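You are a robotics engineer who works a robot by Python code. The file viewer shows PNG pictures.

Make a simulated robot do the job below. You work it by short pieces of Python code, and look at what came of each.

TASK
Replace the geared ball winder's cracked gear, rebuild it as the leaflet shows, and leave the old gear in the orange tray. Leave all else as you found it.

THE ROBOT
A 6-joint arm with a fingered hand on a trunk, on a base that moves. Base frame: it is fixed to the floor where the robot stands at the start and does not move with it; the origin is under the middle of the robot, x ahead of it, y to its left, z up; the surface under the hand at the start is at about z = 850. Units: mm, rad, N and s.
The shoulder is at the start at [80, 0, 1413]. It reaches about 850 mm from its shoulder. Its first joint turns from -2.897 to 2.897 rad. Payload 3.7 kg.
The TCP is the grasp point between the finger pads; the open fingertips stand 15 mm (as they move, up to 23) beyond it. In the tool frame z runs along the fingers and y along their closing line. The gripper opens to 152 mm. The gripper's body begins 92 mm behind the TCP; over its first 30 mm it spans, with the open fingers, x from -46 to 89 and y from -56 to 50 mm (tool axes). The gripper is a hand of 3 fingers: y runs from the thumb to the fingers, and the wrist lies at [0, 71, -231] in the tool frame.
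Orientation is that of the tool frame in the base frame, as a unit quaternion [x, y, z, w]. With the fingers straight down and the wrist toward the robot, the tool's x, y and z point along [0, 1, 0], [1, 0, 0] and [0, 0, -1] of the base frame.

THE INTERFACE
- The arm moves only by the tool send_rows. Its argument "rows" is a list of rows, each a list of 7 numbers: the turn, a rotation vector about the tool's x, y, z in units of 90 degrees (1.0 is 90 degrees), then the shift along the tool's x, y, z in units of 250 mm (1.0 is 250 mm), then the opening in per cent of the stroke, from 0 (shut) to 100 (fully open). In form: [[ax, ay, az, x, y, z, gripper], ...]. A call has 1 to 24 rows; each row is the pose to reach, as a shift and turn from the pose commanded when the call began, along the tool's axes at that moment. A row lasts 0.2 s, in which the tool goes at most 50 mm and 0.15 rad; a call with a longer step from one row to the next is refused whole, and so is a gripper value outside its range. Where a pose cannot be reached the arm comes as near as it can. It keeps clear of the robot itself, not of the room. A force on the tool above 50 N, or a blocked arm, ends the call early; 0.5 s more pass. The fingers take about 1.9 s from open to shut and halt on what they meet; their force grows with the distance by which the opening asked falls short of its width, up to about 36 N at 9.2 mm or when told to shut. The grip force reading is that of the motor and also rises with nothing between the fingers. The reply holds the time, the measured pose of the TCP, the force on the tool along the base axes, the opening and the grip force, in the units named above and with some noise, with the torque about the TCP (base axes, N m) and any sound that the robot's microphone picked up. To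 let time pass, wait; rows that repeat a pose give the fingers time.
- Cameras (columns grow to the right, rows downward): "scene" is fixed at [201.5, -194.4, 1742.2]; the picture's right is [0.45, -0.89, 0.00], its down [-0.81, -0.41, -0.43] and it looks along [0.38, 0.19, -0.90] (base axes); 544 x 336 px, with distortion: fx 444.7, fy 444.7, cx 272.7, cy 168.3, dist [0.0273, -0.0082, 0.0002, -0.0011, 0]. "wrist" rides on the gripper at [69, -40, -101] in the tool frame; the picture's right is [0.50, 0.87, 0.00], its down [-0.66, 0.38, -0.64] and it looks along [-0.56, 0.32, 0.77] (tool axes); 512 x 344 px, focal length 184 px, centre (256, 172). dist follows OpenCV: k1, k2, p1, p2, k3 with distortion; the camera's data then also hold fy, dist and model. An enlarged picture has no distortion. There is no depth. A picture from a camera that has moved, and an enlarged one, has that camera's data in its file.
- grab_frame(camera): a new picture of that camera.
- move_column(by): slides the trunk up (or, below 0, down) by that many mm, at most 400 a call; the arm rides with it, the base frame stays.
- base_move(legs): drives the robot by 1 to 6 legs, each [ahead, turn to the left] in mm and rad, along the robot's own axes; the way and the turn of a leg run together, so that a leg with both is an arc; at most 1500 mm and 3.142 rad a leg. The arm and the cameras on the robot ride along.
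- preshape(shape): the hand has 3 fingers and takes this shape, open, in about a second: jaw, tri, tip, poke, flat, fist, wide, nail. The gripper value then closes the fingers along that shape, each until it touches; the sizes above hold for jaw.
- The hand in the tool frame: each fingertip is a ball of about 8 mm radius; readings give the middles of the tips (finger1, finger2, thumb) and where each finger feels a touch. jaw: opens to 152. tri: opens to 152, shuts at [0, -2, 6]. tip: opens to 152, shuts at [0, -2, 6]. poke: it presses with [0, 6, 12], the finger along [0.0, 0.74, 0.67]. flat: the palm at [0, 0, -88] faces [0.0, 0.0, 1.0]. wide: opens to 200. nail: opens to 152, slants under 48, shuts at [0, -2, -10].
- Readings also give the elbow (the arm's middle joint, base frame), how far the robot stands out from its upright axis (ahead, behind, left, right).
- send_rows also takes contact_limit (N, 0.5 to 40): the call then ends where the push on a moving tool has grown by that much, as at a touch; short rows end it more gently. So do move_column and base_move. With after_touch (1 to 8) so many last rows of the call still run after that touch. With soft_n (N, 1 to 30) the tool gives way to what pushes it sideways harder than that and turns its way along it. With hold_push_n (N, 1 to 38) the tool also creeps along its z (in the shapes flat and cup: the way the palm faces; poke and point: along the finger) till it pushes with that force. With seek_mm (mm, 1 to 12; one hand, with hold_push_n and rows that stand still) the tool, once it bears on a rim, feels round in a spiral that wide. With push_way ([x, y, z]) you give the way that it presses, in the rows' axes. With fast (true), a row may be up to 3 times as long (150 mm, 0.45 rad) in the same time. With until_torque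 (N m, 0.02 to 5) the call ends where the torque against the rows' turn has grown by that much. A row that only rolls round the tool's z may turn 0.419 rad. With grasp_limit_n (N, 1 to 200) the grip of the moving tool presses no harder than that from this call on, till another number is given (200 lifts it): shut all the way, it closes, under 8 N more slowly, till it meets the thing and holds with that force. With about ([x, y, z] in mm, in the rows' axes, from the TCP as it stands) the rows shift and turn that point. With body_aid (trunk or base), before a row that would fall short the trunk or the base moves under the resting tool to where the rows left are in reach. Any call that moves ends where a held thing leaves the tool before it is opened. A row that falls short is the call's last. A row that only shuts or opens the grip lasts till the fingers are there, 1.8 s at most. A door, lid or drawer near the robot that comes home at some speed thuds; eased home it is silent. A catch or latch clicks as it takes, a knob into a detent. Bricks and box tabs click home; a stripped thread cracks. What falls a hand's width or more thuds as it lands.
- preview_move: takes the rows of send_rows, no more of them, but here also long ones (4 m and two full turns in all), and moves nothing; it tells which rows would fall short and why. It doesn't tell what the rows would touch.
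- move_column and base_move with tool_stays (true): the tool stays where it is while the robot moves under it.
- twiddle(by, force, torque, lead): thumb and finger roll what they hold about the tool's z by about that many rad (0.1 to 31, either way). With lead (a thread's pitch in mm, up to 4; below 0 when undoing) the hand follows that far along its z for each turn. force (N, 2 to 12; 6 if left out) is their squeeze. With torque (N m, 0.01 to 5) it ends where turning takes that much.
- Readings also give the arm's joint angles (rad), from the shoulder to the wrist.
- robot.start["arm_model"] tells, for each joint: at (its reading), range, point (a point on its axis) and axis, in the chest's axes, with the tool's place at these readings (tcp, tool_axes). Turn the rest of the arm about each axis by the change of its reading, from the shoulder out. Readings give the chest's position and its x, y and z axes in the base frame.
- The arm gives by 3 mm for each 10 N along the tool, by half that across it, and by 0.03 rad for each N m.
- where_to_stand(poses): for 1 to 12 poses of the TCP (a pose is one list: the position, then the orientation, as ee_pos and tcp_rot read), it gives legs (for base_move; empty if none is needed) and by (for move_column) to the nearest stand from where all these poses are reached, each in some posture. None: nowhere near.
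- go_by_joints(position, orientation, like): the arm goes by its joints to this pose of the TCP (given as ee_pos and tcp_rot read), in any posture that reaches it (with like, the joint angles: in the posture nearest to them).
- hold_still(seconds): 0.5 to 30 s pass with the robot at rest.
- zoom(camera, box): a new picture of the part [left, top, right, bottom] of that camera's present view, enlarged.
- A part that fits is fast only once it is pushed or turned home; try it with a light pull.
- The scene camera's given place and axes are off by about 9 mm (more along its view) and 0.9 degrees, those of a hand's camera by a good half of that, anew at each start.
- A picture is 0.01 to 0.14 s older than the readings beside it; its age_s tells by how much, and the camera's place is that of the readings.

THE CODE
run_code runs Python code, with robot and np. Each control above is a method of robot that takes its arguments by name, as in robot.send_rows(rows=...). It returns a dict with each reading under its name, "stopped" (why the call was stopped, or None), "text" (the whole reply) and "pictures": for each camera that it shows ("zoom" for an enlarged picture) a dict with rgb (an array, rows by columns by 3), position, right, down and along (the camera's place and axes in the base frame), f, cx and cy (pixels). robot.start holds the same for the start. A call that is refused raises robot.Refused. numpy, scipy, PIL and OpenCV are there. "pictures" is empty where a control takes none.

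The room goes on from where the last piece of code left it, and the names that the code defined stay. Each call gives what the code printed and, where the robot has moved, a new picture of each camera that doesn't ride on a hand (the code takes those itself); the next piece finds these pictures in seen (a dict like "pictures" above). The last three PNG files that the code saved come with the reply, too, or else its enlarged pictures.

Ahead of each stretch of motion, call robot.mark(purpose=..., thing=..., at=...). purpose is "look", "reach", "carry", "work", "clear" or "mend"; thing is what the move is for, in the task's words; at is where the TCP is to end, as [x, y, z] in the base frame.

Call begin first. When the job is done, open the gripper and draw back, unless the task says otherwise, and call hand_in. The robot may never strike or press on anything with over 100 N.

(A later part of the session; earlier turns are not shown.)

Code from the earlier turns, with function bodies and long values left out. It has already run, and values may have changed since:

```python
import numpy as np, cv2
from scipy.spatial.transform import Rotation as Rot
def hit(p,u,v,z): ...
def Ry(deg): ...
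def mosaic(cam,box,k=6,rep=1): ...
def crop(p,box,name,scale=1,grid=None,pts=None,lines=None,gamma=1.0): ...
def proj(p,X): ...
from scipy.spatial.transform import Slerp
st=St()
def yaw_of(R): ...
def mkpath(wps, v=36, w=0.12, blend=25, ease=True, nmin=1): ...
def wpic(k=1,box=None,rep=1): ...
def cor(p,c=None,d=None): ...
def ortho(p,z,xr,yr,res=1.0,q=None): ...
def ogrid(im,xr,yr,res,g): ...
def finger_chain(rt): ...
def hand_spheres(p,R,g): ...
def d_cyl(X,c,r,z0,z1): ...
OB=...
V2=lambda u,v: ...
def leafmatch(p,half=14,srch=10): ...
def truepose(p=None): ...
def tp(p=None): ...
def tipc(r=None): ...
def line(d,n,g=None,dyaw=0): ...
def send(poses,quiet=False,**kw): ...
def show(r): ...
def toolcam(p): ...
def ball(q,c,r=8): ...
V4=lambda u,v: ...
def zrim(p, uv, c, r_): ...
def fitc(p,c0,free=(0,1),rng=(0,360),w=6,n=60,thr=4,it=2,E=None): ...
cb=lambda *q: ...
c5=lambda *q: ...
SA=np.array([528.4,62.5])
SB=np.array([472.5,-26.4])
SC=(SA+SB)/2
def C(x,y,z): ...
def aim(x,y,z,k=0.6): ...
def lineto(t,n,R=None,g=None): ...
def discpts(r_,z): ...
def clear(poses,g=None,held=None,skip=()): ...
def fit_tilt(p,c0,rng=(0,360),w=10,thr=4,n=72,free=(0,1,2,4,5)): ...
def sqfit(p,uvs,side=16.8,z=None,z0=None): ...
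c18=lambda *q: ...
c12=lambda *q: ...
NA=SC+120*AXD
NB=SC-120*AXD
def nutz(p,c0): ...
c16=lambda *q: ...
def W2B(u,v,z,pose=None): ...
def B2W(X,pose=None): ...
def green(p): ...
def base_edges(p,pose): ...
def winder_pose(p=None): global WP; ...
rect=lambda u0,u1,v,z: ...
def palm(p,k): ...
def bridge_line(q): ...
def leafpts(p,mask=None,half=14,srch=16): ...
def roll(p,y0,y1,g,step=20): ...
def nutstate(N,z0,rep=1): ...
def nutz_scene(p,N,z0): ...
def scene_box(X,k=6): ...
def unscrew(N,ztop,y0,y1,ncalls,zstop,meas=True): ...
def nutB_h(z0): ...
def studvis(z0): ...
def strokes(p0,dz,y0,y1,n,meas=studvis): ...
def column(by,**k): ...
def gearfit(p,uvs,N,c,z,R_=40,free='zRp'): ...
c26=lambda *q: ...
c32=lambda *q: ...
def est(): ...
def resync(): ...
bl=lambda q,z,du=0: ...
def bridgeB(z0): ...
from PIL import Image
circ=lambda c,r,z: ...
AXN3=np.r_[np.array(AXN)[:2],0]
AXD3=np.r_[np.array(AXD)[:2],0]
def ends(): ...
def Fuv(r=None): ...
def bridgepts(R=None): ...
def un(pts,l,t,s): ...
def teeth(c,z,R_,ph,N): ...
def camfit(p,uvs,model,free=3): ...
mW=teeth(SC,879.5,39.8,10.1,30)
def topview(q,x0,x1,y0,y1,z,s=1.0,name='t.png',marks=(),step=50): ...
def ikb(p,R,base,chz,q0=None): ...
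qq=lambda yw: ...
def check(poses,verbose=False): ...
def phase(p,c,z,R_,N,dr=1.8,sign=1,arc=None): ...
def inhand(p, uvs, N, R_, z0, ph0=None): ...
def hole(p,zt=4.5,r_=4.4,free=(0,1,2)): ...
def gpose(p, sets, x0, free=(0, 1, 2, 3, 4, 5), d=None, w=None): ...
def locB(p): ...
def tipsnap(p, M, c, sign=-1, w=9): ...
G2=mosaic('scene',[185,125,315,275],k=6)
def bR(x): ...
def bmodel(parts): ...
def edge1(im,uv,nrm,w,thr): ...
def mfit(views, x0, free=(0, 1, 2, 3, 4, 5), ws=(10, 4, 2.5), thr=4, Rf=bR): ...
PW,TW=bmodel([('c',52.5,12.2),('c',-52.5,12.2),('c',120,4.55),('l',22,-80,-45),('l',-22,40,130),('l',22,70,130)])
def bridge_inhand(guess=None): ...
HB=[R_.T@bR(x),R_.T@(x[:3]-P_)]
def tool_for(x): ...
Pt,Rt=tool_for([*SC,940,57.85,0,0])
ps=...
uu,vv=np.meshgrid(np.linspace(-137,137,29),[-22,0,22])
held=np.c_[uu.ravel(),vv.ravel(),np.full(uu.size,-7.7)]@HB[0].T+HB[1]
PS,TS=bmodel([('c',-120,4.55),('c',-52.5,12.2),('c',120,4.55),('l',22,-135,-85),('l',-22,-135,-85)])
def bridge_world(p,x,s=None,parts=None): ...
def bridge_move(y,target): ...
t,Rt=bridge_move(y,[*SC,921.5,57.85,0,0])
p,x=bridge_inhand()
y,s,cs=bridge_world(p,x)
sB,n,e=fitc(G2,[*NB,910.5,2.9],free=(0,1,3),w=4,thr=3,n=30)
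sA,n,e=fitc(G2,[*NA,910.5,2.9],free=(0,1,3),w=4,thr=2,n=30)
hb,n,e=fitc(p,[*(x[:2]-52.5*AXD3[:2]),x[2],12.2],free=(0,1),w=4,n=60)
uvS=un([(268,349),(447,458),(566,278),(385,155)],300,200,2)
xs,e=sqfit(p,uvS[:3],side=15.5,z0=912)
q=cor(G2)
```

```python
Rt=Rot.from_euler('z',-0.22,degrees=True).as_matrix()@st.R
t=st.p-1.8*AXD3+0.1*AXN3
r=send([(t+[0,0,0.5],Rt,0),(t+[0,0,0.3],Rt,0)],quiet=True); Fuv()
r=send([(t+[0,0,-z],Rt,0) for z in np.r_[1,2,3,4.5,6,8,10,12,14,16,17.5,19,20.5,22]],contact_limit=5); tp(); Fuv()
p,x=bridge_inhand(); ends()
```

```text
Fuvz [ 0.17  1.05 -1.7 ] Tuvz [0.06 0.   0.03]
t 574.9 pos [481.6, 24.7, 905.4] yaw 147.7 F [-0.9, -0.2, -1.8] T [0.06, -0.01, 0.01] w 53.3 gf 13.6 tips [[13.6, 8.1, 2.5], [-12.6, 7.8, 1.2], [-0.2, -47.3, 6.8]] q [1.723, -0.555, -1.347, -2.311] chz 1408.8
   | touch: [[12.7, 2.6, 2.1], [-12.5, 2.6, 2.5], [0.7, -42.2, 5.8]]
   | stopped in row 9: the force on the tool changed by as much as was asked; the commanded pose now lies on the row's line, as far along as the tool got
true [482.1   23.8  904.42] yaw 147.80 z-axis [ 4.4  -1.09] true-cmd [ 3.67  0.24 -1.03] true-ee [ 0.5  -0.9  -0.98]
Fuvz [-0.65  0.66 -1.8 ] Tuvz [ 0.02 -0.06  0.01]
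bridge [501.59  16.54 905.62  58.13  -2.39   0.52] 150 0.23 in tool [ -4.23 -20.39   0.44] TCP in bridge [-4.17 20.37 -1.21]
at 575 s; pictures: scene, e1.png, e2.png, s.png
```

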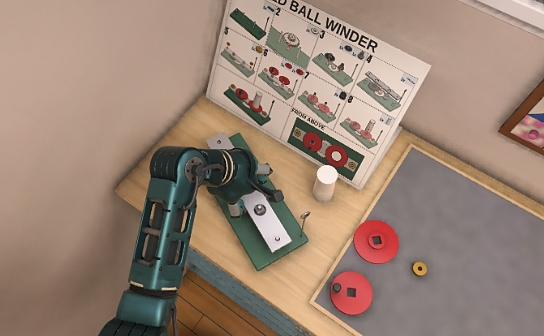

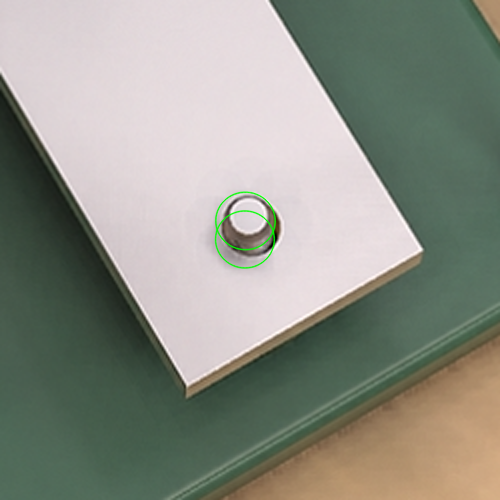

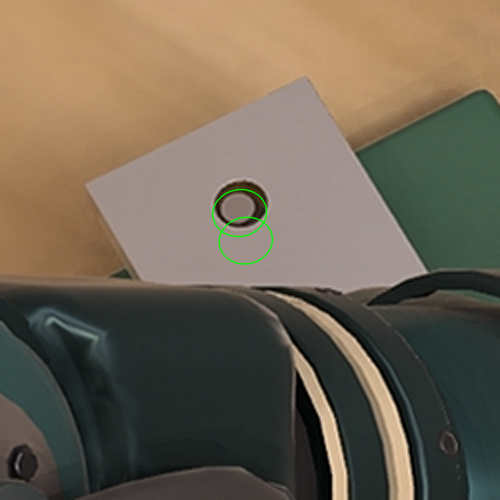

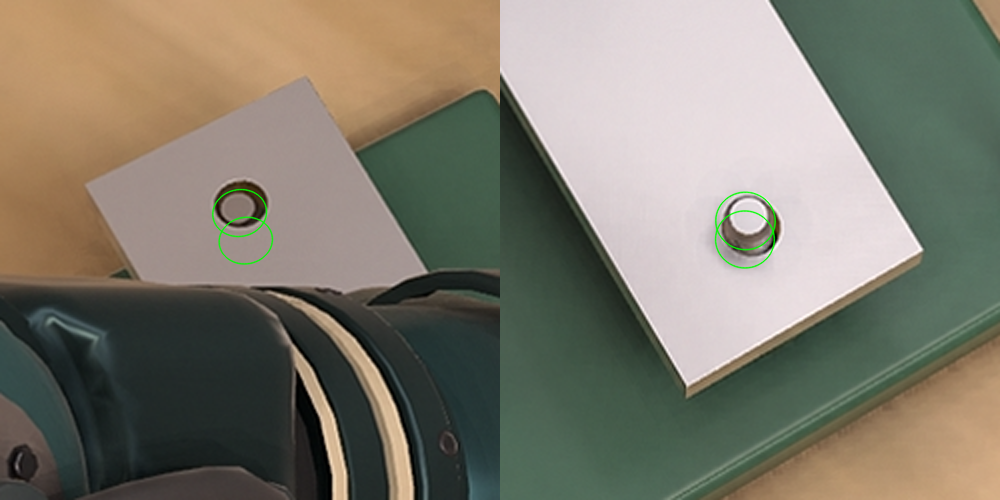

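```python
R1=Rot.from_rotvec(AXN3*np.radians(2.0)).as_matrix()@st.R; sl=Slerp([0,1],Rot.from_matrix([st.R,R1]))
p0=st.p+AXN3*0.4
ps=[(p0+[0,0,-z],sl(min(1,z/3.0)).as_matrix(),0) for z in np.arange(1,10.1,1.0)]
r=send(ps,contact_limit=6); tp(); Fuv()
p,x=bridge_inhand(); ends()
crop(p,[0,0,1040,1040],'w.png',1)
```

```text
t 576.7 pos [482.0, 23.3, 903.5] yaw 147.9 F [0.2, 0.0, -0.4] T [0.02, -0.02, 0.02] w 53.3 gf 14.6 tips [[13.1, 6.9, 1.8], [-12.5, 7.3, 1.5], [-0.2, -47.3, 6.8]] q [1.702, -0.583, -1.36, -2.311] chz 1408.8
   | touch: [[13.6, 2.2, 3.0], [-12.7, 2.4, 2.1], [0.0, -41.8, 5.6]]
   | stopped in row 6: the force on the tool changed by as much as was asked; the commanded pose now lies on the row's line, as far along as the tool got
true [480.63  24.61 902.72] yaw 147.92 z-axis [ 3.69 -2.64] true-cmd [ 2.53  0.83 -0.28] true-ee [-1.37  1.31 -0.78]
Fuvz [ 0.11 -0.17 -0.4 ] Tuvz [-0.01 -0.03  0.02]
bridge [500.38  17.12 904.38  58.03  -2.96   0.68] 152 0.24 in tool [ -4.14 -20.78  -0.04] TCP in bridge [-4.19 20.7  -1.69]
at 577 s; pictures: scene, e2.png, s.png, w.png
```

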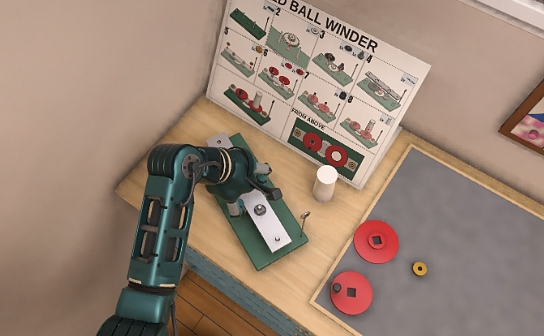

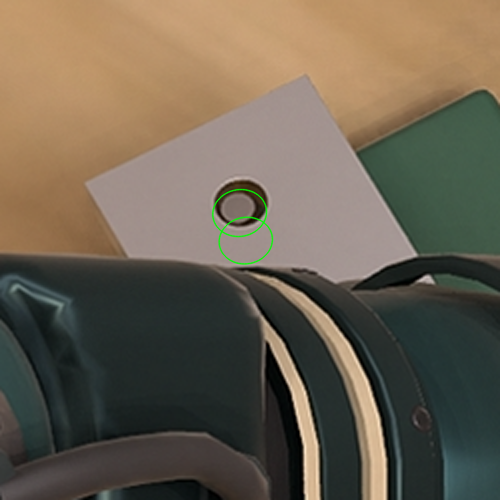

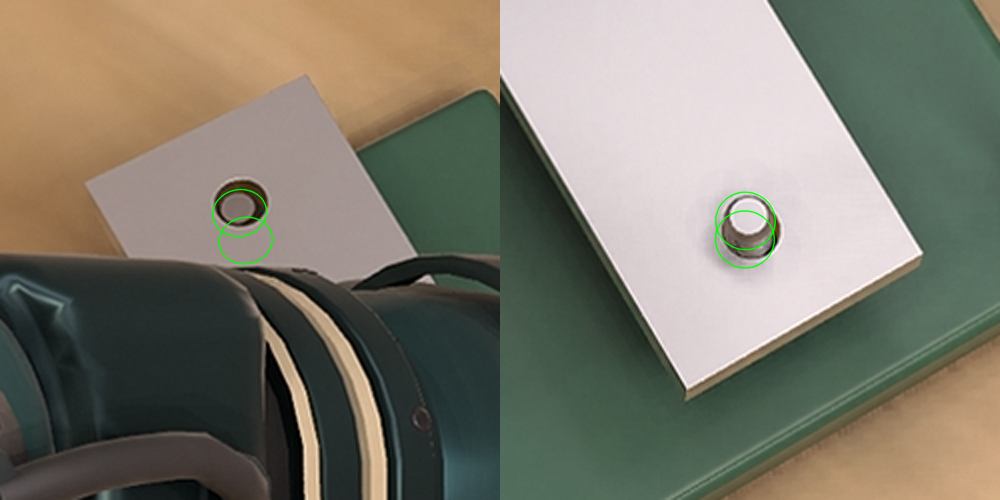

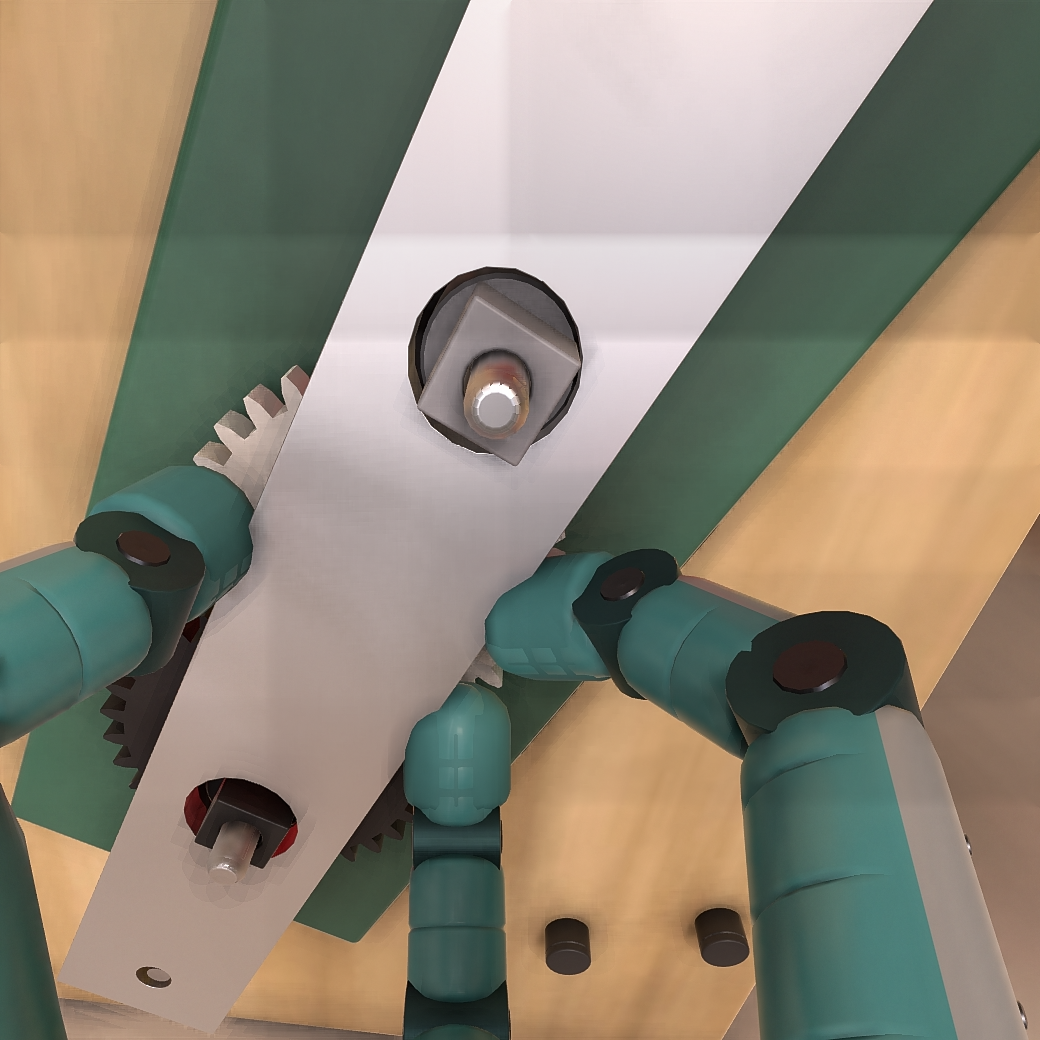

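```python
p0=st.p.copy()
ps=[(p0+AXN3*v+AXD3*u+[0,0,-z],st.R,0) for v,u,z in ((0.6,-0.1,0.3),(1.2,-0.3,0.6),(1.5,-0.4,1.0),(1.5,-0.4,1.5),(1.5,-0.4,1.5))]
r=send(ps,contact_limit=8); tp(); Fuv()
p,x=bridge_inhand(); ends()
crop(p,[0,200,800,1040],'w.png',1.2)
```

```text
t 577.8 pos [479.5, 25.0, 901.4] yaw 148.0 F [0.5, 0.9, -2.1] T [0.04, 0.09, 0.0] w 53.3 gf 14.3 tips [[13.1, 6.9, 1.8], [-13.2, 7.8, 2.2], [-0.2, -47.3, 6.8]] q [1.693, -0.583, -1.363, -2.311] chz 1408.8
   | touch: [[12.6, 2.3, 3.7], [-13.1, 2.2, 2.8], [0.3, -41.5, 5.1]]
true [478.83  24.58 900.32] yaw 148.02 z-axis [ 3.13 -2.88] true-cmd [ 2.21  0.35 -1.18] true-ee [-0.67 -0.42 -1.08]
Fuvz [ 1.03  0.06 -2.1 ] Tuvz [0.1  0.01 0.  ]
bridge [498.68  17.57 902.99  58.19  -1.52   2.33] 88 0.51 in tool [ -4.55 -20.69  -1.22] TCP in bridge [-4.58 20.45 -3.39]
at 578 s; pictures: scene, e2.png, s.png, w.png
```

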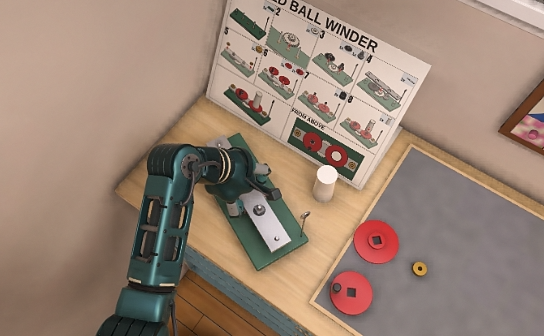

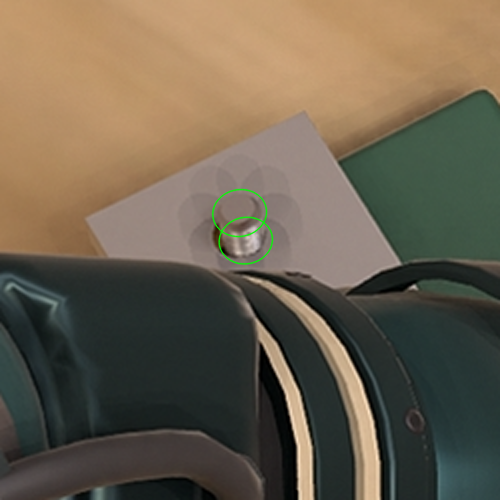

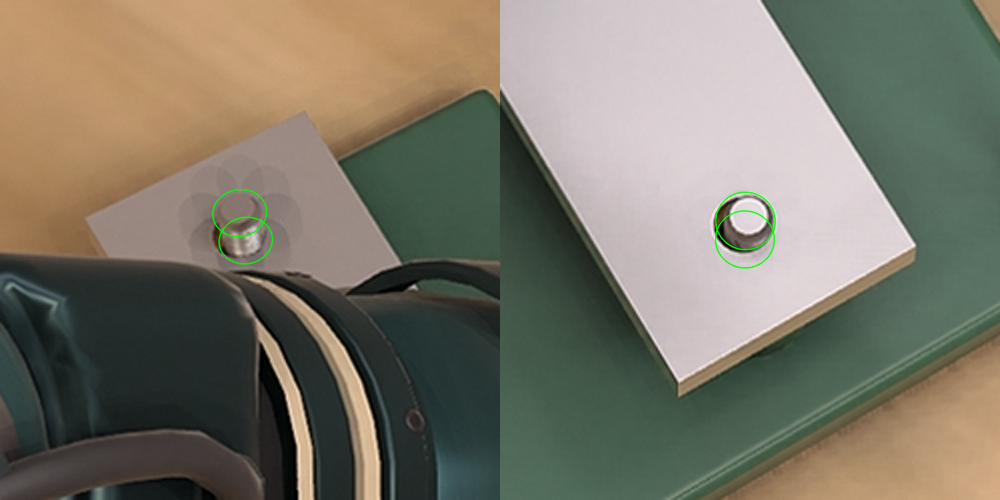

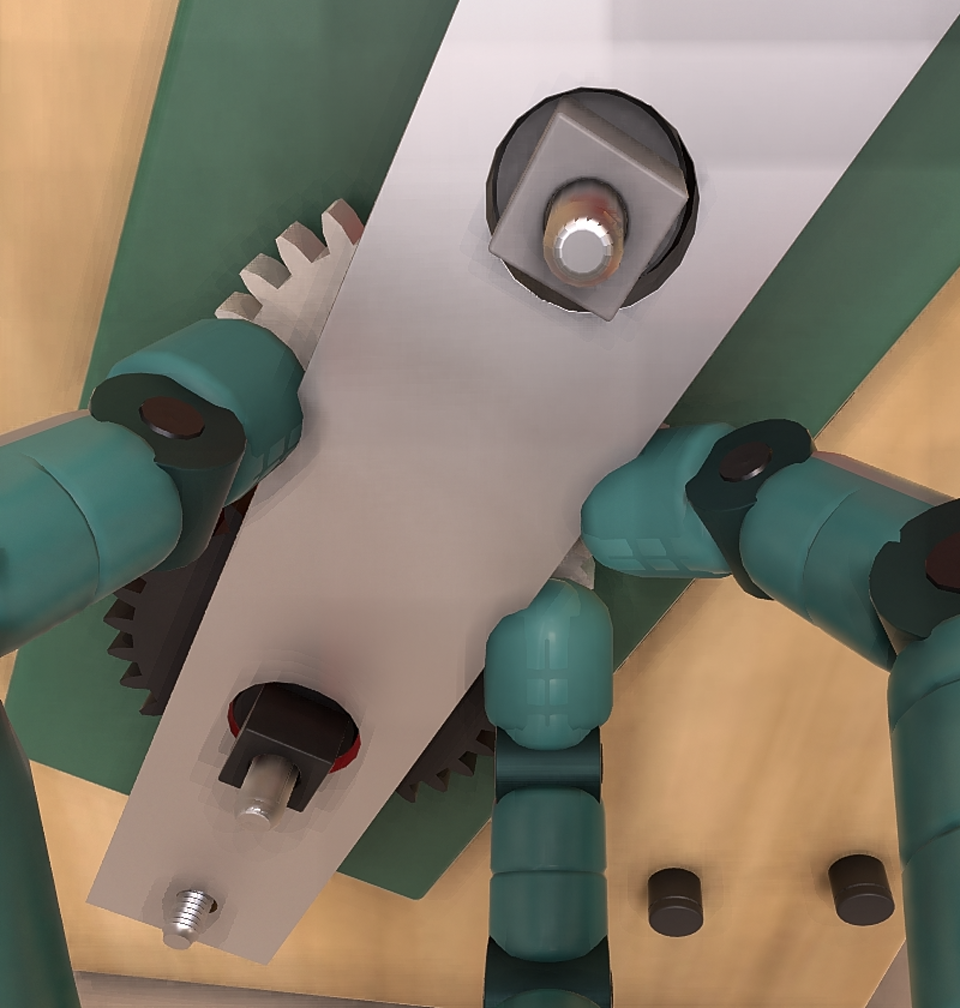

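```python
R1=Rot.from_rotvec(-AXN3*np.radians(1.3)).as_matrix()@st.R; sl=Slerp([0,1],Rot.from_matrix([st.R,R1]))
p0=st.p-AXN3*0.7+AXD3*0.3
ps=[(p0+[0,0,-z],sl(min(1,z/2.0)).as_matrix(),0) for z in (0.3,1,2,3,4,5,5.5)]
r=send(ps,contact_limit=6); tp(); Fuv()
p=wpic(4,[140,0,400,260]); x,n,e=mfit([(p,PW,TW,None)],[*SC,898.7,57.85,0,0],ws=(16,8,4,2.5)); print(x,n,e); ends()
crop(p,[0,200,800,1040],'w.png',1.2)
```

```text
t 579.4 pos [480.5, 23.9, 898.1] yaw 147.8 F [-1.0, -1.4, 1.5] T [-0.04, -0.05, -0.01] w 53.4 gf 14.1 tips [[13.1, 6.9, 1.8], [-13.9, 6.1, 1.6], [-0.2, -47.3, 6.8]] q [1.693, -0.574, -1.335, -2.293] chz 1408.9
   | touch: [[13.2, 2.1, 2.4], [-13.9, 2.4, 2.4], [-0.2, -42.5, 6.5]]
true [482.25  24.42 897.94] yaw 147.81 z-axis [ 4.17 -1.86] true-cmd [4.89 0.3  1.94] true-ee [ 1.75  0.52 -0.16]
Fuvz [-1.72  0.1   1.5 ] Tuvz [-0.06  0.01 -0.01]
[502.14  17.03 899.4   57.9   -0.22  -0.3 ] 143 0.25
at 579 s; pictures: scene, e2.png, s.png, w.png
```

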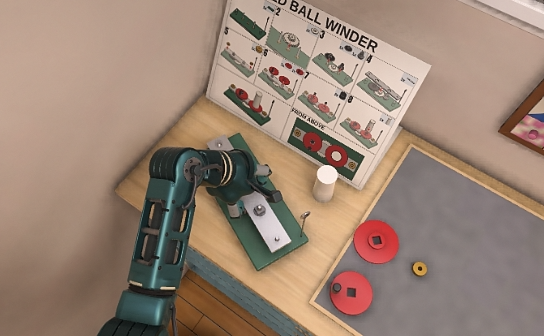

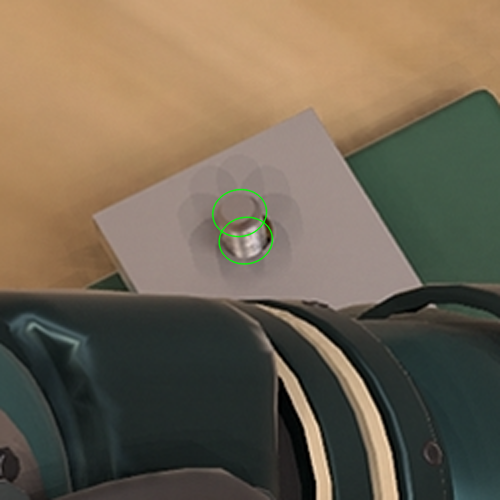

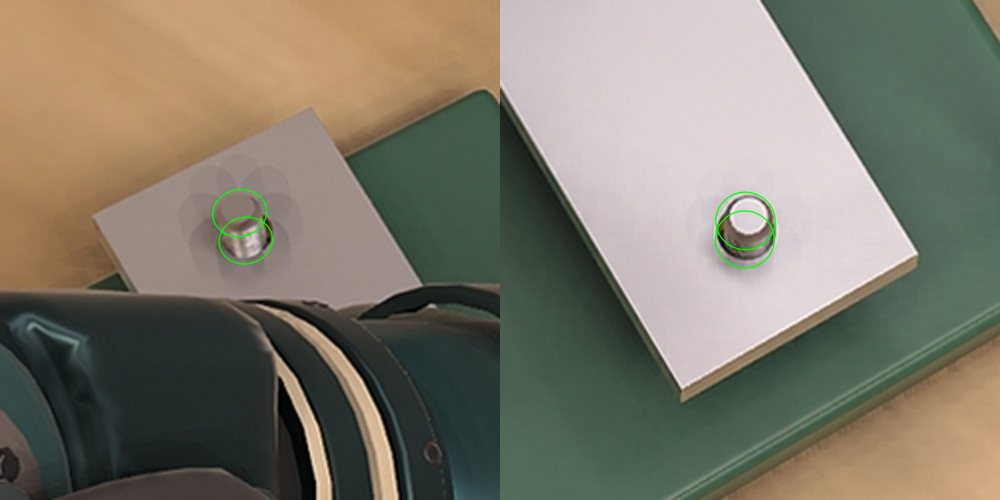

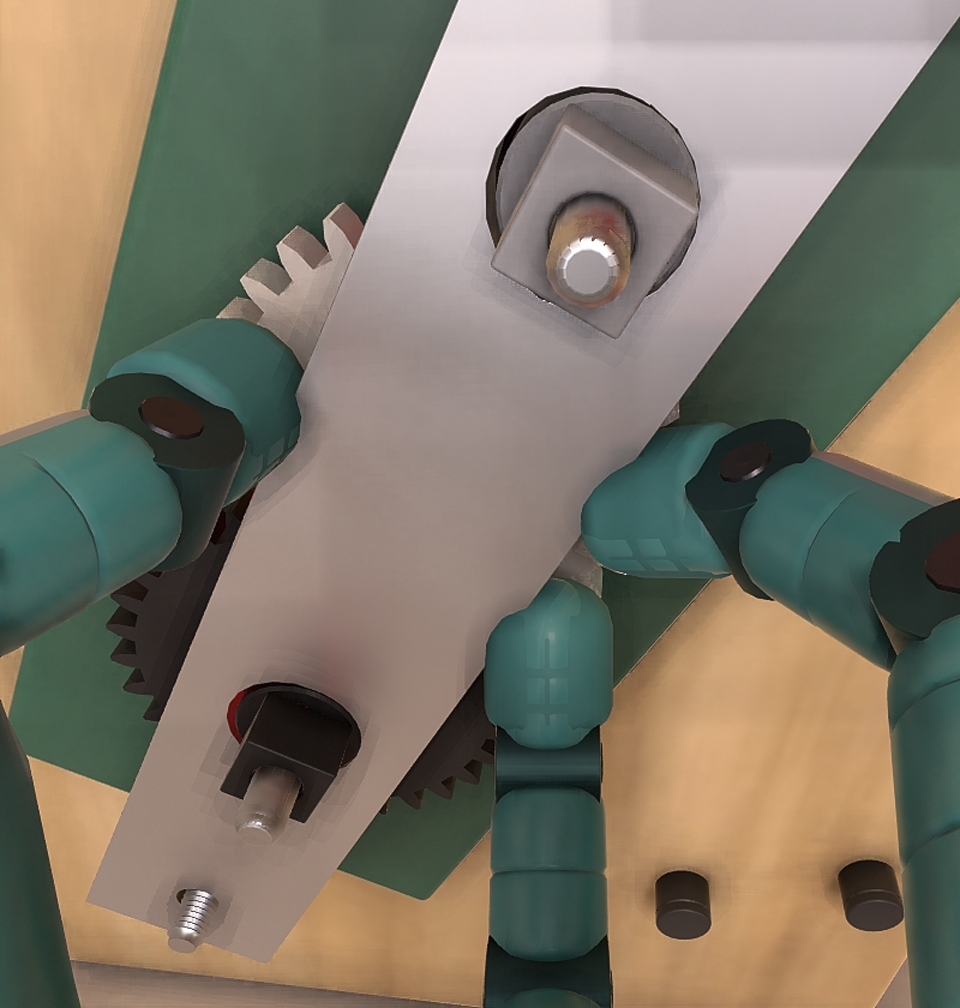

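```python
ch=np.array(st.r['chest position']); base=(ch[0],ch[1],1.25)
for nm,N_ in (('A',NA),('B',NB)):
    for chz in (1409,1445,1477):
        for z in (916,940):
            ok=[];q0=None
            for yw in range(30,215,5):
                qq,e=ikb([*N_,z],Ry(yw),base,chz,np.array([0,0.3,0,1.7,-0.5,-1.7,-np.radians(yw)]))
                if e<0.3 and qq[5]>-1.985 and qq[6]>-2.97: ok.append(yw)
            print(nm,chz,z,ok[0],ok[-1],len(ok))
for yw in range(40,200,8):
    X,r_=hand_spheres(np.r_[NB,916],Ry(yw),33); X2,_=hand_spheres(np.r_[NA,916],Ry(yw),33)
    print(yw,'guide %.0f'%(OB['guide'](X)-r_).min(),'leaflet %.0f'%(OB['leaflet'](X2)-r_).min(),end=' | ')
```

```text
A 1409 916 90 185 20
A 1409 940 80 185 22
A 1445 916 110 190 17
A 1445 940 95 185 19
A 1477 916 125 190 14
A 1477 940 110 190 17
B 1409 916 80 160 17
B 1409 940 90 160 15
B 1445 916 70 160 19
B 1445 940 80 160 17
B 1477 916 60 165 22
B 1477 940 70 165 20
40 guide 6 leaflet 78 | 48 guide 11 leaflet 77 | 56 guide 13 leaflet 77 | 64 guide 12 leaflet 77 | 72 guide 13 leaflet 79 | 80 guide 13 leaflet 82 | 88 guide 12 leaflet 85 | 96 guide 13 leaflet 89 | 104 guide 8 leaflet 92 | 112 guide 2 leaflet 94 | 120 guide -3 leaflet 92 | 128 guide -9 leaflet 90 | 136 guide -13 leaflet 86 | 144 guide -6 leaflet 82 | 152 guide 0 leaflet 80 | 160 guide 6 leaflet 78 | 168 guide 11 leaflet 77 | 176 guide 13 leaflet 77 | 184 guide 12 leaflet 77 | 192 guide 13 leaflet 79 |
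at 579 s; pictures: none, as the robot has not moved
```

```python
def rng_(N_,z,base,chz,tilt=0,tdir=0,lo=30,hi=200,step=2):
    ok=[]
    for yw in range(lo,hi,step):
        R=Ry(yw); 
        if tilt: 
            ax_=np.radians(yw+tdir+90); R=Rot.from_rotvec(-np.radians(tilt)*np.array([np.cos(ax_),np.sin(ax_),0])).as_matrix()@R
        qq,e=ikb([*N_,z],R,base,chz,np.array([0,0.3,0,1.7,-0.5,-1.7,-np.radians(yw)]))
        if e<0.3 and qq[5]>-1.99 and qq[6]>-2.97 and qq[3]>0.3: ok.append(yw)
    return (ok[0],ok[-1]) if ok else None
for hd in (1.25,20,35,50):
    b=(ch[0],ch[1],hd)
    print(hd,'B',[rng_(NB,916,b,c,hi=110) for c in (1409,1477)],'B tilt2',rng_(NB,916,b,1477,2,-60,hi=110),'A',[rng_(NA,916,b,c,step=4) for c in (1380,1409,1477)],
      'spool',rng_((534,-254),865,b,1409,lo=90,hi=160,step=5),'nutA',rng_((519,-350),873,b,1409,lo=70,hi=160,step=5),'nutB',rng_((393,-409),873,b,1409,lo=70,hi=160,step=5))
```

```text
1.25 B [(80, 108), (58, 108)] B tilt2 (56, 108) A [(78, 186), (94, 186), (122, 190)] spool (90, 145) nutA (85, 135) nutB (70, 120)
20 B [(76, 108), (52, 108)] B tilt2 (50, 108) A [(74, 182), (86, 186), (118, 186)] spool (90, 145) nutA (100, 135) nutB (70, 120)
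35 B [(70, 108), (46, 108)] B tilt2 (44, 108) A [(78, 182), (90, 182), (122, 182)] spool (90, 145) nutA (125, 135) nutB (70, 120)
50 B [(66, 108), (36, 108)] B tilt2 (36, 108) A [(86, 182), (98, 182), (130, 182)] spool (110, 140) nutA None nutB (75, 120)
at 579 s; pictures: none, as the robot has not moved
```

```python
for r_ in st.log:
    e_=np.array(r_['ee_pos'])
    for nm,N_ in (('A',NA),('B',NB)):
        if np.linalg.norm(e_[:2]-N_)<8 and e_[2]<945:
            print(nm,r_['time'],e_[2],'yaw %.0f'%yaw_of(Rot.from_quat(r_['tcp_rot']).as_matrix()),'F',r_['wrist_force'],'Tz',r_['ft_torque'][2],'w',r_['grip_width'],'gf',r_['gripper_force'],r_['shape'],r_['stopped'],[l for l in r_['text'].split('\n') if 'heard' in l or 'sound' in l])
print(set(l for r_ in st.log for l in r_['text'].split('\n') if 'heard' in l or 'sound' in l))
```

```text
A 88.4 933.5 yaw 148 F [0.8, 0.5, 0.5] Tz -0.04 w 41.6 gf 0.0 tip None []
A 89.4 916.3 yaw 148 F [-0.6, -0.4, 0.2] Tz -0.01 w 36.5 gf 0.1 tip None []
A 90.1 915.2 yaw 148 F [0.8, 0.6, -0.5] Tz 0.03 w 33.4 gf 0.0 tip None []
A 152.6 918.0 yaw 148 F [-0.7, -0.1, -0.7] Tz 0.04 w 35.0 gf 0.1 tip None []
A 224.0 918.8 yaw 100 F [0.3, 0.1, 0.0] Tz 0.0 w 31.8 gf 0.0 tip None []
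A 226.5 918.8 yaw -180 F [3.1, 0.1, -1.2] Tz -0.05 w 20.8 gf 8.3 tip None []
A 235.0 919.8 yaw -180 F [-1.1, -0.6, 1.8] Tz -0.04 w 22.5 gf 5.8 tip None []
A 243.6 920.6 yaw -180 F [-1.5, -1.7, 0.2] Tz -0.02 w 23.2 gf 5.3 tip None []
A 252.6 920.1 yaw -180 F [-0.3, -2.5, -0.7] Tz -0.02 w 23.5 gf 7.5 tip None []
A 261.0 920.3 yaw -180 F [-0.5, -1.3, 0.1] Tz 0.0 w 22.8 gf 7.9 tip None []
A 262.5 935.2 yaw 180 F [-0.3, -0.2, 0.2] Tz -0.01 w 22.8 gf 7.7 tip None []
B 273.7 934.2 yaw 80 F [0.1, 0.6, 0.4] Tz -0.03 w 34.7 gf 0.0 tip None []
B 275.0 917.3 yaw 54 F [0.6, -0.1, 0.4] Tz -0.01 w 32.9 gf 0.0 tip None []
B 277.5 916.8 yaw 104 F [-1.8, -1.3, -0.2] Tz -0.01 w 22.1 gf 5.8 tip None []
B 286.6 915.5 yaw 104 F [0.2, -1.8, 0.2] Tz -0.04 w 21.6 gf 8.0 tip None []
B 297.0 915.8 yaw 104 F [-0.3, 0.2, 1.3] Tz -0.04 w 22.6 gf 7.6 tip None []
B 306.6 917.6 yaw 104 F [-0.4, 2.0, 0.5] Tz -0.04 w 23.5 gf 5.3 tip None []
B 315.5 917.3 yaw 104 F [-0.1, 0.4, 0.1] Tz -0.05 w 22.2 gf 6.0 tip None []
B 325.1 916.5 yaw 104 F [-0.5, -0.3, 0.0] Tz 0.01 w 21.9 gf 5.6 tip None []
B 334.8 919.1 yaw 104 F [0.1, -2.2, 0.2] Tz -0.02 w 22.7 gf 8.2 tip None []
B 344.7 918.4 yaw 104 F [0.1, -0.3, 0.0] Tz -0.01 w 23.1 gf 5.8 tip None []
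B 354.8 920.1 yaw 104 F [1.9, 0.9, 0.4] Tz -0.02 w 24.8 gf 7.9 tip None []
B 364.0 919.9 yaw 104 F [0.6, -1.7, 0.1] Tz -0.04 w 20.0 gf 5.8 tip None []
B 367.7 919.7 yaw 104 F [2.2, -1.4, -0.3] Tz -0.03 w 23.6 gf 8.4 tip None []
B 368.8 919.8 yaw 104 F [1.1, -2.2, 0.8] Tz -0.01 w 23.6 gf 8.4 tip stopped in row 3: the force on the tool changed by as much as was asked; the commanded pose now lies on the row's line, as far along as the tool got []
B 378.4 922.8 yaw 104 F [-0.6, -0.7, 0.0] Tz 0.01 w 22.3 gf 8.2 tip None []
B 380.1 936.1 yaw 104 F [-0.3, 0.3, -0.5] Tz -0.02 w 22.3 gf 8.3 tip None []
{'heard: pop'}
at 579 s; pictures: none, as the robot has not moved
```

```python
s=scene_box(np.r_[519.1,-349.5,871.7]); nA_,n,e=fitc(s,[519.1,-349.5,871.7,4.35],free=(0,1,3),w=14,thr=3,n=40); print(nA_,n,e)
crop(s,[200,100,350,240],'n.png',4,lines=[proj(cor(s),circ(nA_,4.35,871.7)),proj(cor(s),circ(nA_,13.2,871.7))])
robot.mark(purpose='clear',thing='bridge plate',at=[482,24,960])
st.R=truepose()[1].copy(); resync(); p0=st.p.copy()
r=send([(p0+[0,0,1.2],st.R,90),(p0+[0,0,6],st.R,90),(p0+[0,0,14],st.R,90),(p0+[0,0,30],st.R,90),(p0+[0,0,52],st.R,90)],quiet=True)
robot.mark(purpose='reach',thing='brass nut',at=[*nA_[:2],873])
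ps=mkpath([(C(478,10,1036),144,70),(C(490,-210,1036),132,46),(C(*nA_[:2],950),125,38),(C(*nA_[:2],898),125,38)],v=38,blend=26); check(ps); clear(ps)
r=send(ps); tp()
p=wpic(5,[205,95,307,200]); q=cor(p); P_,R_=truepose(p)
crop(p,[0,0,510,525],'w.png',1.9,grid=50,gamma=0.8,lines=[proj(q,circ(nA_,4.35,871.7)),proj(q,circ(nA_,13.2,871.7))])
G3=mosaic('scene',[185,125,315,275],k=6); Image.fromarray(G3['rgb']).save('s.png')
```

```text
[ 520.24 -349.6   871.7     4.35] 40 0.026400039574836692
rows 16 ik err 0.0 q5min -1.82 q6min -2.76 q3min 1.03
clear {'guide': 26, 'spool': 28, 'shaftB': 39, 'shaftA': 40}
t 584.3 pos [520.5, -351.4, 897.1] yaw 125.0 F [-0.1, 0.1, -0.1] T [-0.02, 0.0, 0.02] w 37.3 gf 0.1 tips [[23.6, 13.7, 6.4], [-24.6, 14.4, 6.4], [0.0, -27.2, 6.3]] q [0.993, -0.305, -0.983, -2.655] chz 1408.9
true [ 521.42 -351.4   895.85] yaw 124.96 z-axis [-0.3   0.18] true-cmd [ 2.88 -1.6  -2.75] true-ee [ 0.92 -0.   -1.25]
at 584 s; pictures: scene, n.png, w.png, s.png
```

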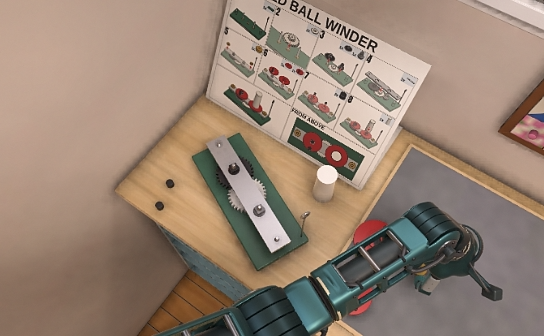

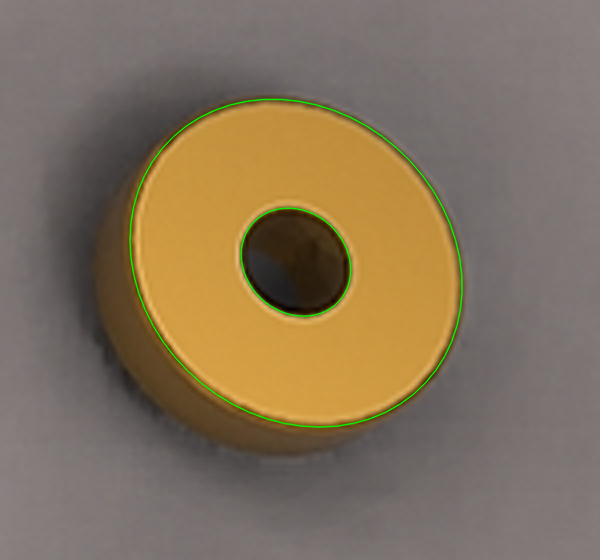

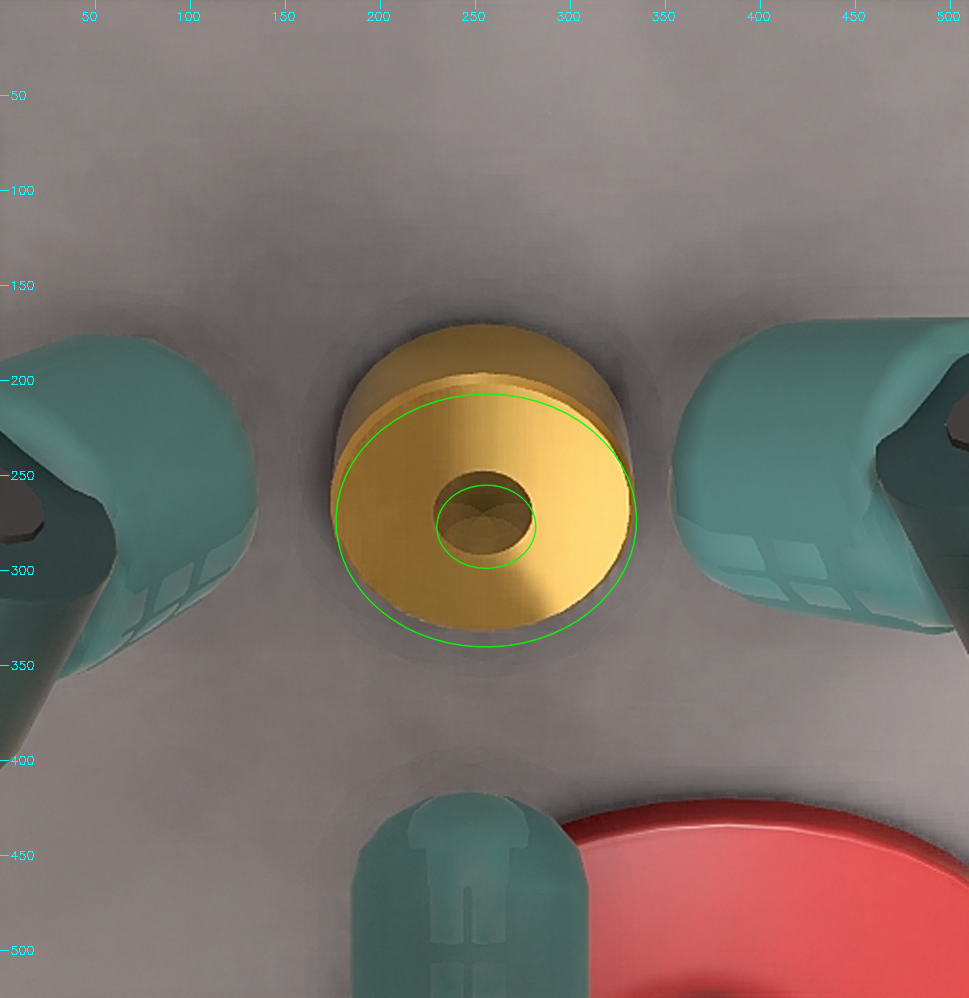

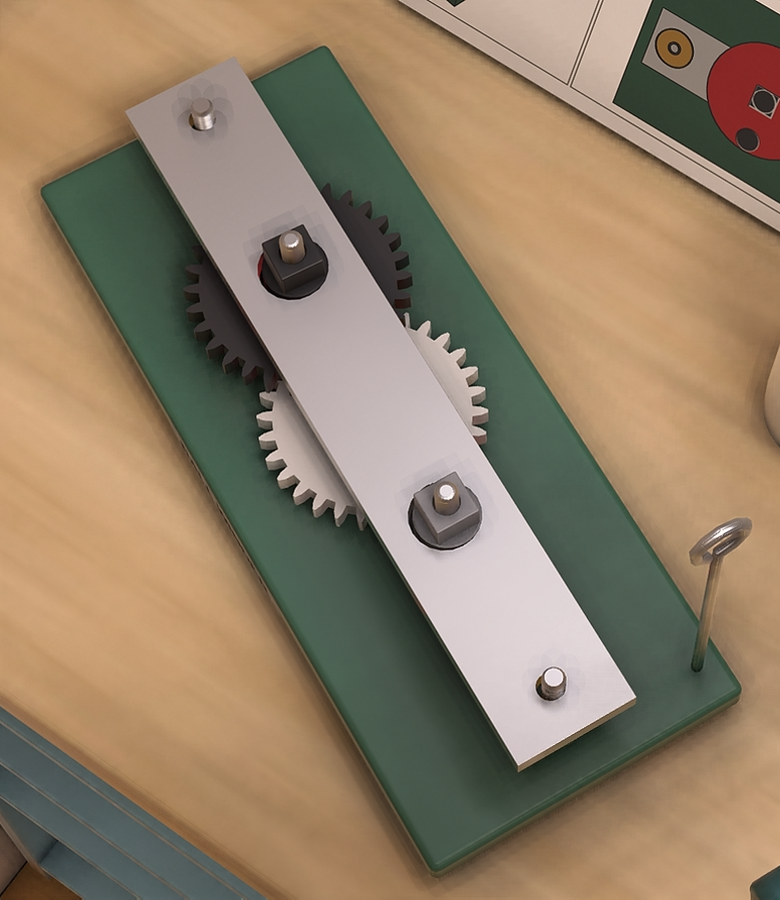

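```python
def nutfit(p,c,w=14):
    P_,R_=truepose(p)
    c1,n,e=fitc(p,[*c[:3],4.35],free=(0,1),w=w,thr=3,n=40); c2,n2,e2=fitc(p,c1,free=(0,1,2),w=3,thr=3,n=60)
    c3,n3,e3=fitc(p,[*c2[:2],c2[2]-0.8,13.25],free=(0,1,2),w=3,thr=3,n=80,rng=(yaw_of(R_)-150,yaw_of(R_)+30))
    o=cor(p)['position']; d=c1[:3]-o; t=((np.array(c[:2])-o[:2])@d[:2])/(d[:2]@d[:2]); c4=o+t*d
    print('nut-TCP: hole size',c2[:3]-P_,'rim',c3[:3]+[0,0,.8]-P_,n3,'fixed z',c1[:3]-P_,'fixed xy',c4-P_); return c1[:3]-P_,c2[:3]-P_,c3[:3]+[0,0,.8]-P_,c4-P_
o_=nutfit(p,nA_)
rel=(o_[0]+o_[1]+o_[3])/3; print(rel)
t=st.p+rel+[0,0,2.2]; st.R=R_.copy()
ps=lineto(t+[0,0,8],2,Ry(125),36)+[(t+[0,0,2],Ry(125),35),(t,Ry(125),35),(t,Ry(125),35)]
r=send(ps); tp()
p=wpic(5,[205,115,307,200]); P_,R_=truepose(p); o_=nutfit(p,nA_)
```

```text
nut-TCP: hole size [ -1.34   0.81 -24.87] rim [ -0.89   1.39 -25.58] 40 fixed z [ -1.54   0.39 -24.15] fixed xy [ -0.93   1.68 -26.36]
[ -1.27   0.96 -25.12]
t 585.5 pos [519.4, -348.1, 873.5] yaw 125.0 F [1.3, 0.5, 0.5] T [0.04, -0.01, -0.01] w 35.0 gf 0.1 tips [[21.7, 13.1, 6.4], [-21.9, 12.8, 6.0], [0.3, -25.7, 6.3]] q [0.923, -0.335, -0.901, -2.613] chz 1408.9
   | touch: [-, [-20.4, 12.7, 15.5], -]
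true [ 520.4  -348.42  873.05] yaw 124.97 z-axis [ 0.03 -0.29] true-cmd [ 3.13  0.42 -2.62] true-ee [ 1.   -0.32 -0.45]
nut-TCP: hole size [ 0.55 -2.6  -1.16] rim [ 1.27 -1.62 -2.15] 40 fixed z [ 0.63 -2.46 -1.35] fixed xy [ 0.98 -1.79 -2.35]
at 585 s; pictures: scene, 1735_zoom.png, 1736_zoom.png
```

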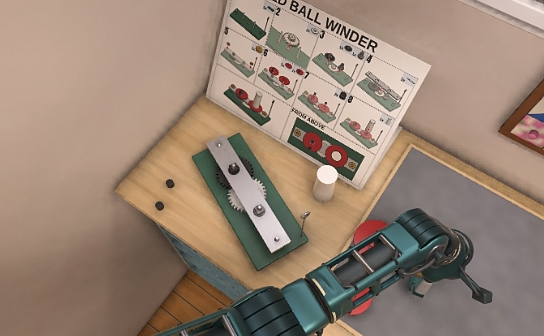

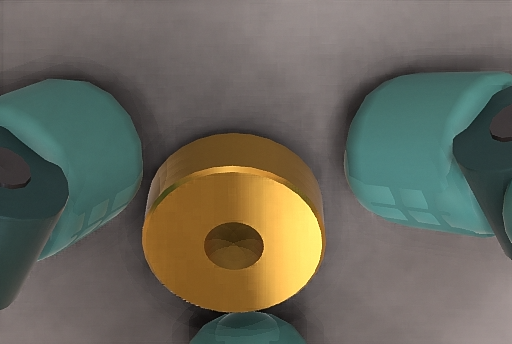

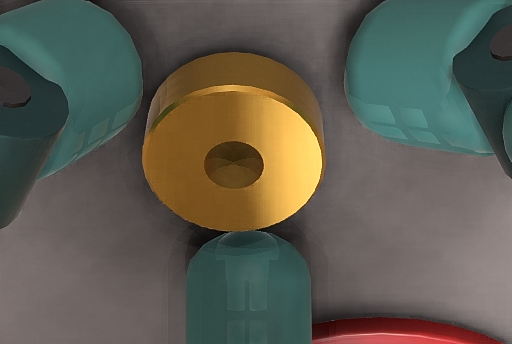

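```python
t=st.p+[0.7,-1.5,0.8]
r=send([(t,st.R,35),(t,st.R,35),(t,st.R,0),(t,st.R,0),(t,st.R,0)],grasp_limit_n=8)
print(tipc())
robot.mark(purpose='carry',thing='brass nut',at=[*NA,921])
BIAS=np.array([2.3,0.3,-1.3])
OB['shaftA']=lambda X:np.minimum(d_cyl(X,SA,4,860,922),d_cyl(X,SA,11.5,860,912)); OB['shaftB']=lambda X:np.minimum(d_cyl(X,SB,4,860,922),d_cyl(X,SB,11.5,860,912))
ps=mkpath([(st.p+[0,0,60],None,0),(C(500,-215,1038),140,0),(C(520,-30,1038),162,0),(C(*NA,985),180,0),(C(*NA,934),180,0)],v=38,blend=24); check(ps); clear(ps,g=22)
r=send(ps); tp()
p=wpic(5,[170,40,345,200]); q=cor(p); P_,R_=truepose(p)
crop(p,[0,0,875,800],'w.png',1.2,grid=50,gamma=0.8,lines=[proj(q,circ(SA,2.4,920.8)),proj(q,circ(NA,4.55,898.7)),proj(q,circ(P_,4.35,P_[2]-2.5))])
s=scene_box(np.r_[NA,920]); crop(s,[100,30,450,330],'s.png',3,lines=[proj(cor(s),circ(NA,13.2,P_[2]-3))])
```

```text
t 587.4 pos [518.5, -350.6, 874.2] yaw 125.0 F [-0.1, 0.0, 0.9] T [-0.01, 0.02, -0.02] w 23.1 gf 8.3 tips [[16.1, 9.6, 6.1], [-15.7, 9.5, 6.0], [-0.4, -18.9, 5.7]] q [0.911, -0.335, -0.895, -2.615] chz 1408.9
   | mean force: [-0.08, 0.1, 0.52]
   | touch: [[11.0, 5.7, 6.0], [-10.6, 6.3, 5.7], [0.8, -13.1, 4.4]]
(array([ 0.23, -0.24]), np.float64(10.671783650706924))
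rows 19 ik err 0.0 q5min -1.68 q6min -2.88 q3min 1.00
clear {'guide': 27, 'spool': 26, 'shaftA': 32, 'studA': 15}
t 591.7 pos [560.6, 119.8, 932.7] yaw -179.8 F [0.2, -0.5, -0.3] T [-0.03, 0.0, -0.01] w 23.5 gf 8.4 tips [[16.1, 9.6, 6.1], [-15.7, 9.5, 6.0], [-0.3, -18.6, 4.9]] q [1.374, -0.236, -1.197, -2.786] chz 1408.9
   | touch: [[10.8, 6.2, 5.7], [-10.5, 6.9, 6.0], [0.4, -13.1, 4.8]]
true [560.16 121.32 932.24] yaw -179.70 z-axis [-0.05  0.08] true-cmd [-1.88  1.97 -3.06] true-ee [-0.44  1.52 -0.46]
at 592 s; pictures: scene, w.png, s.png
```

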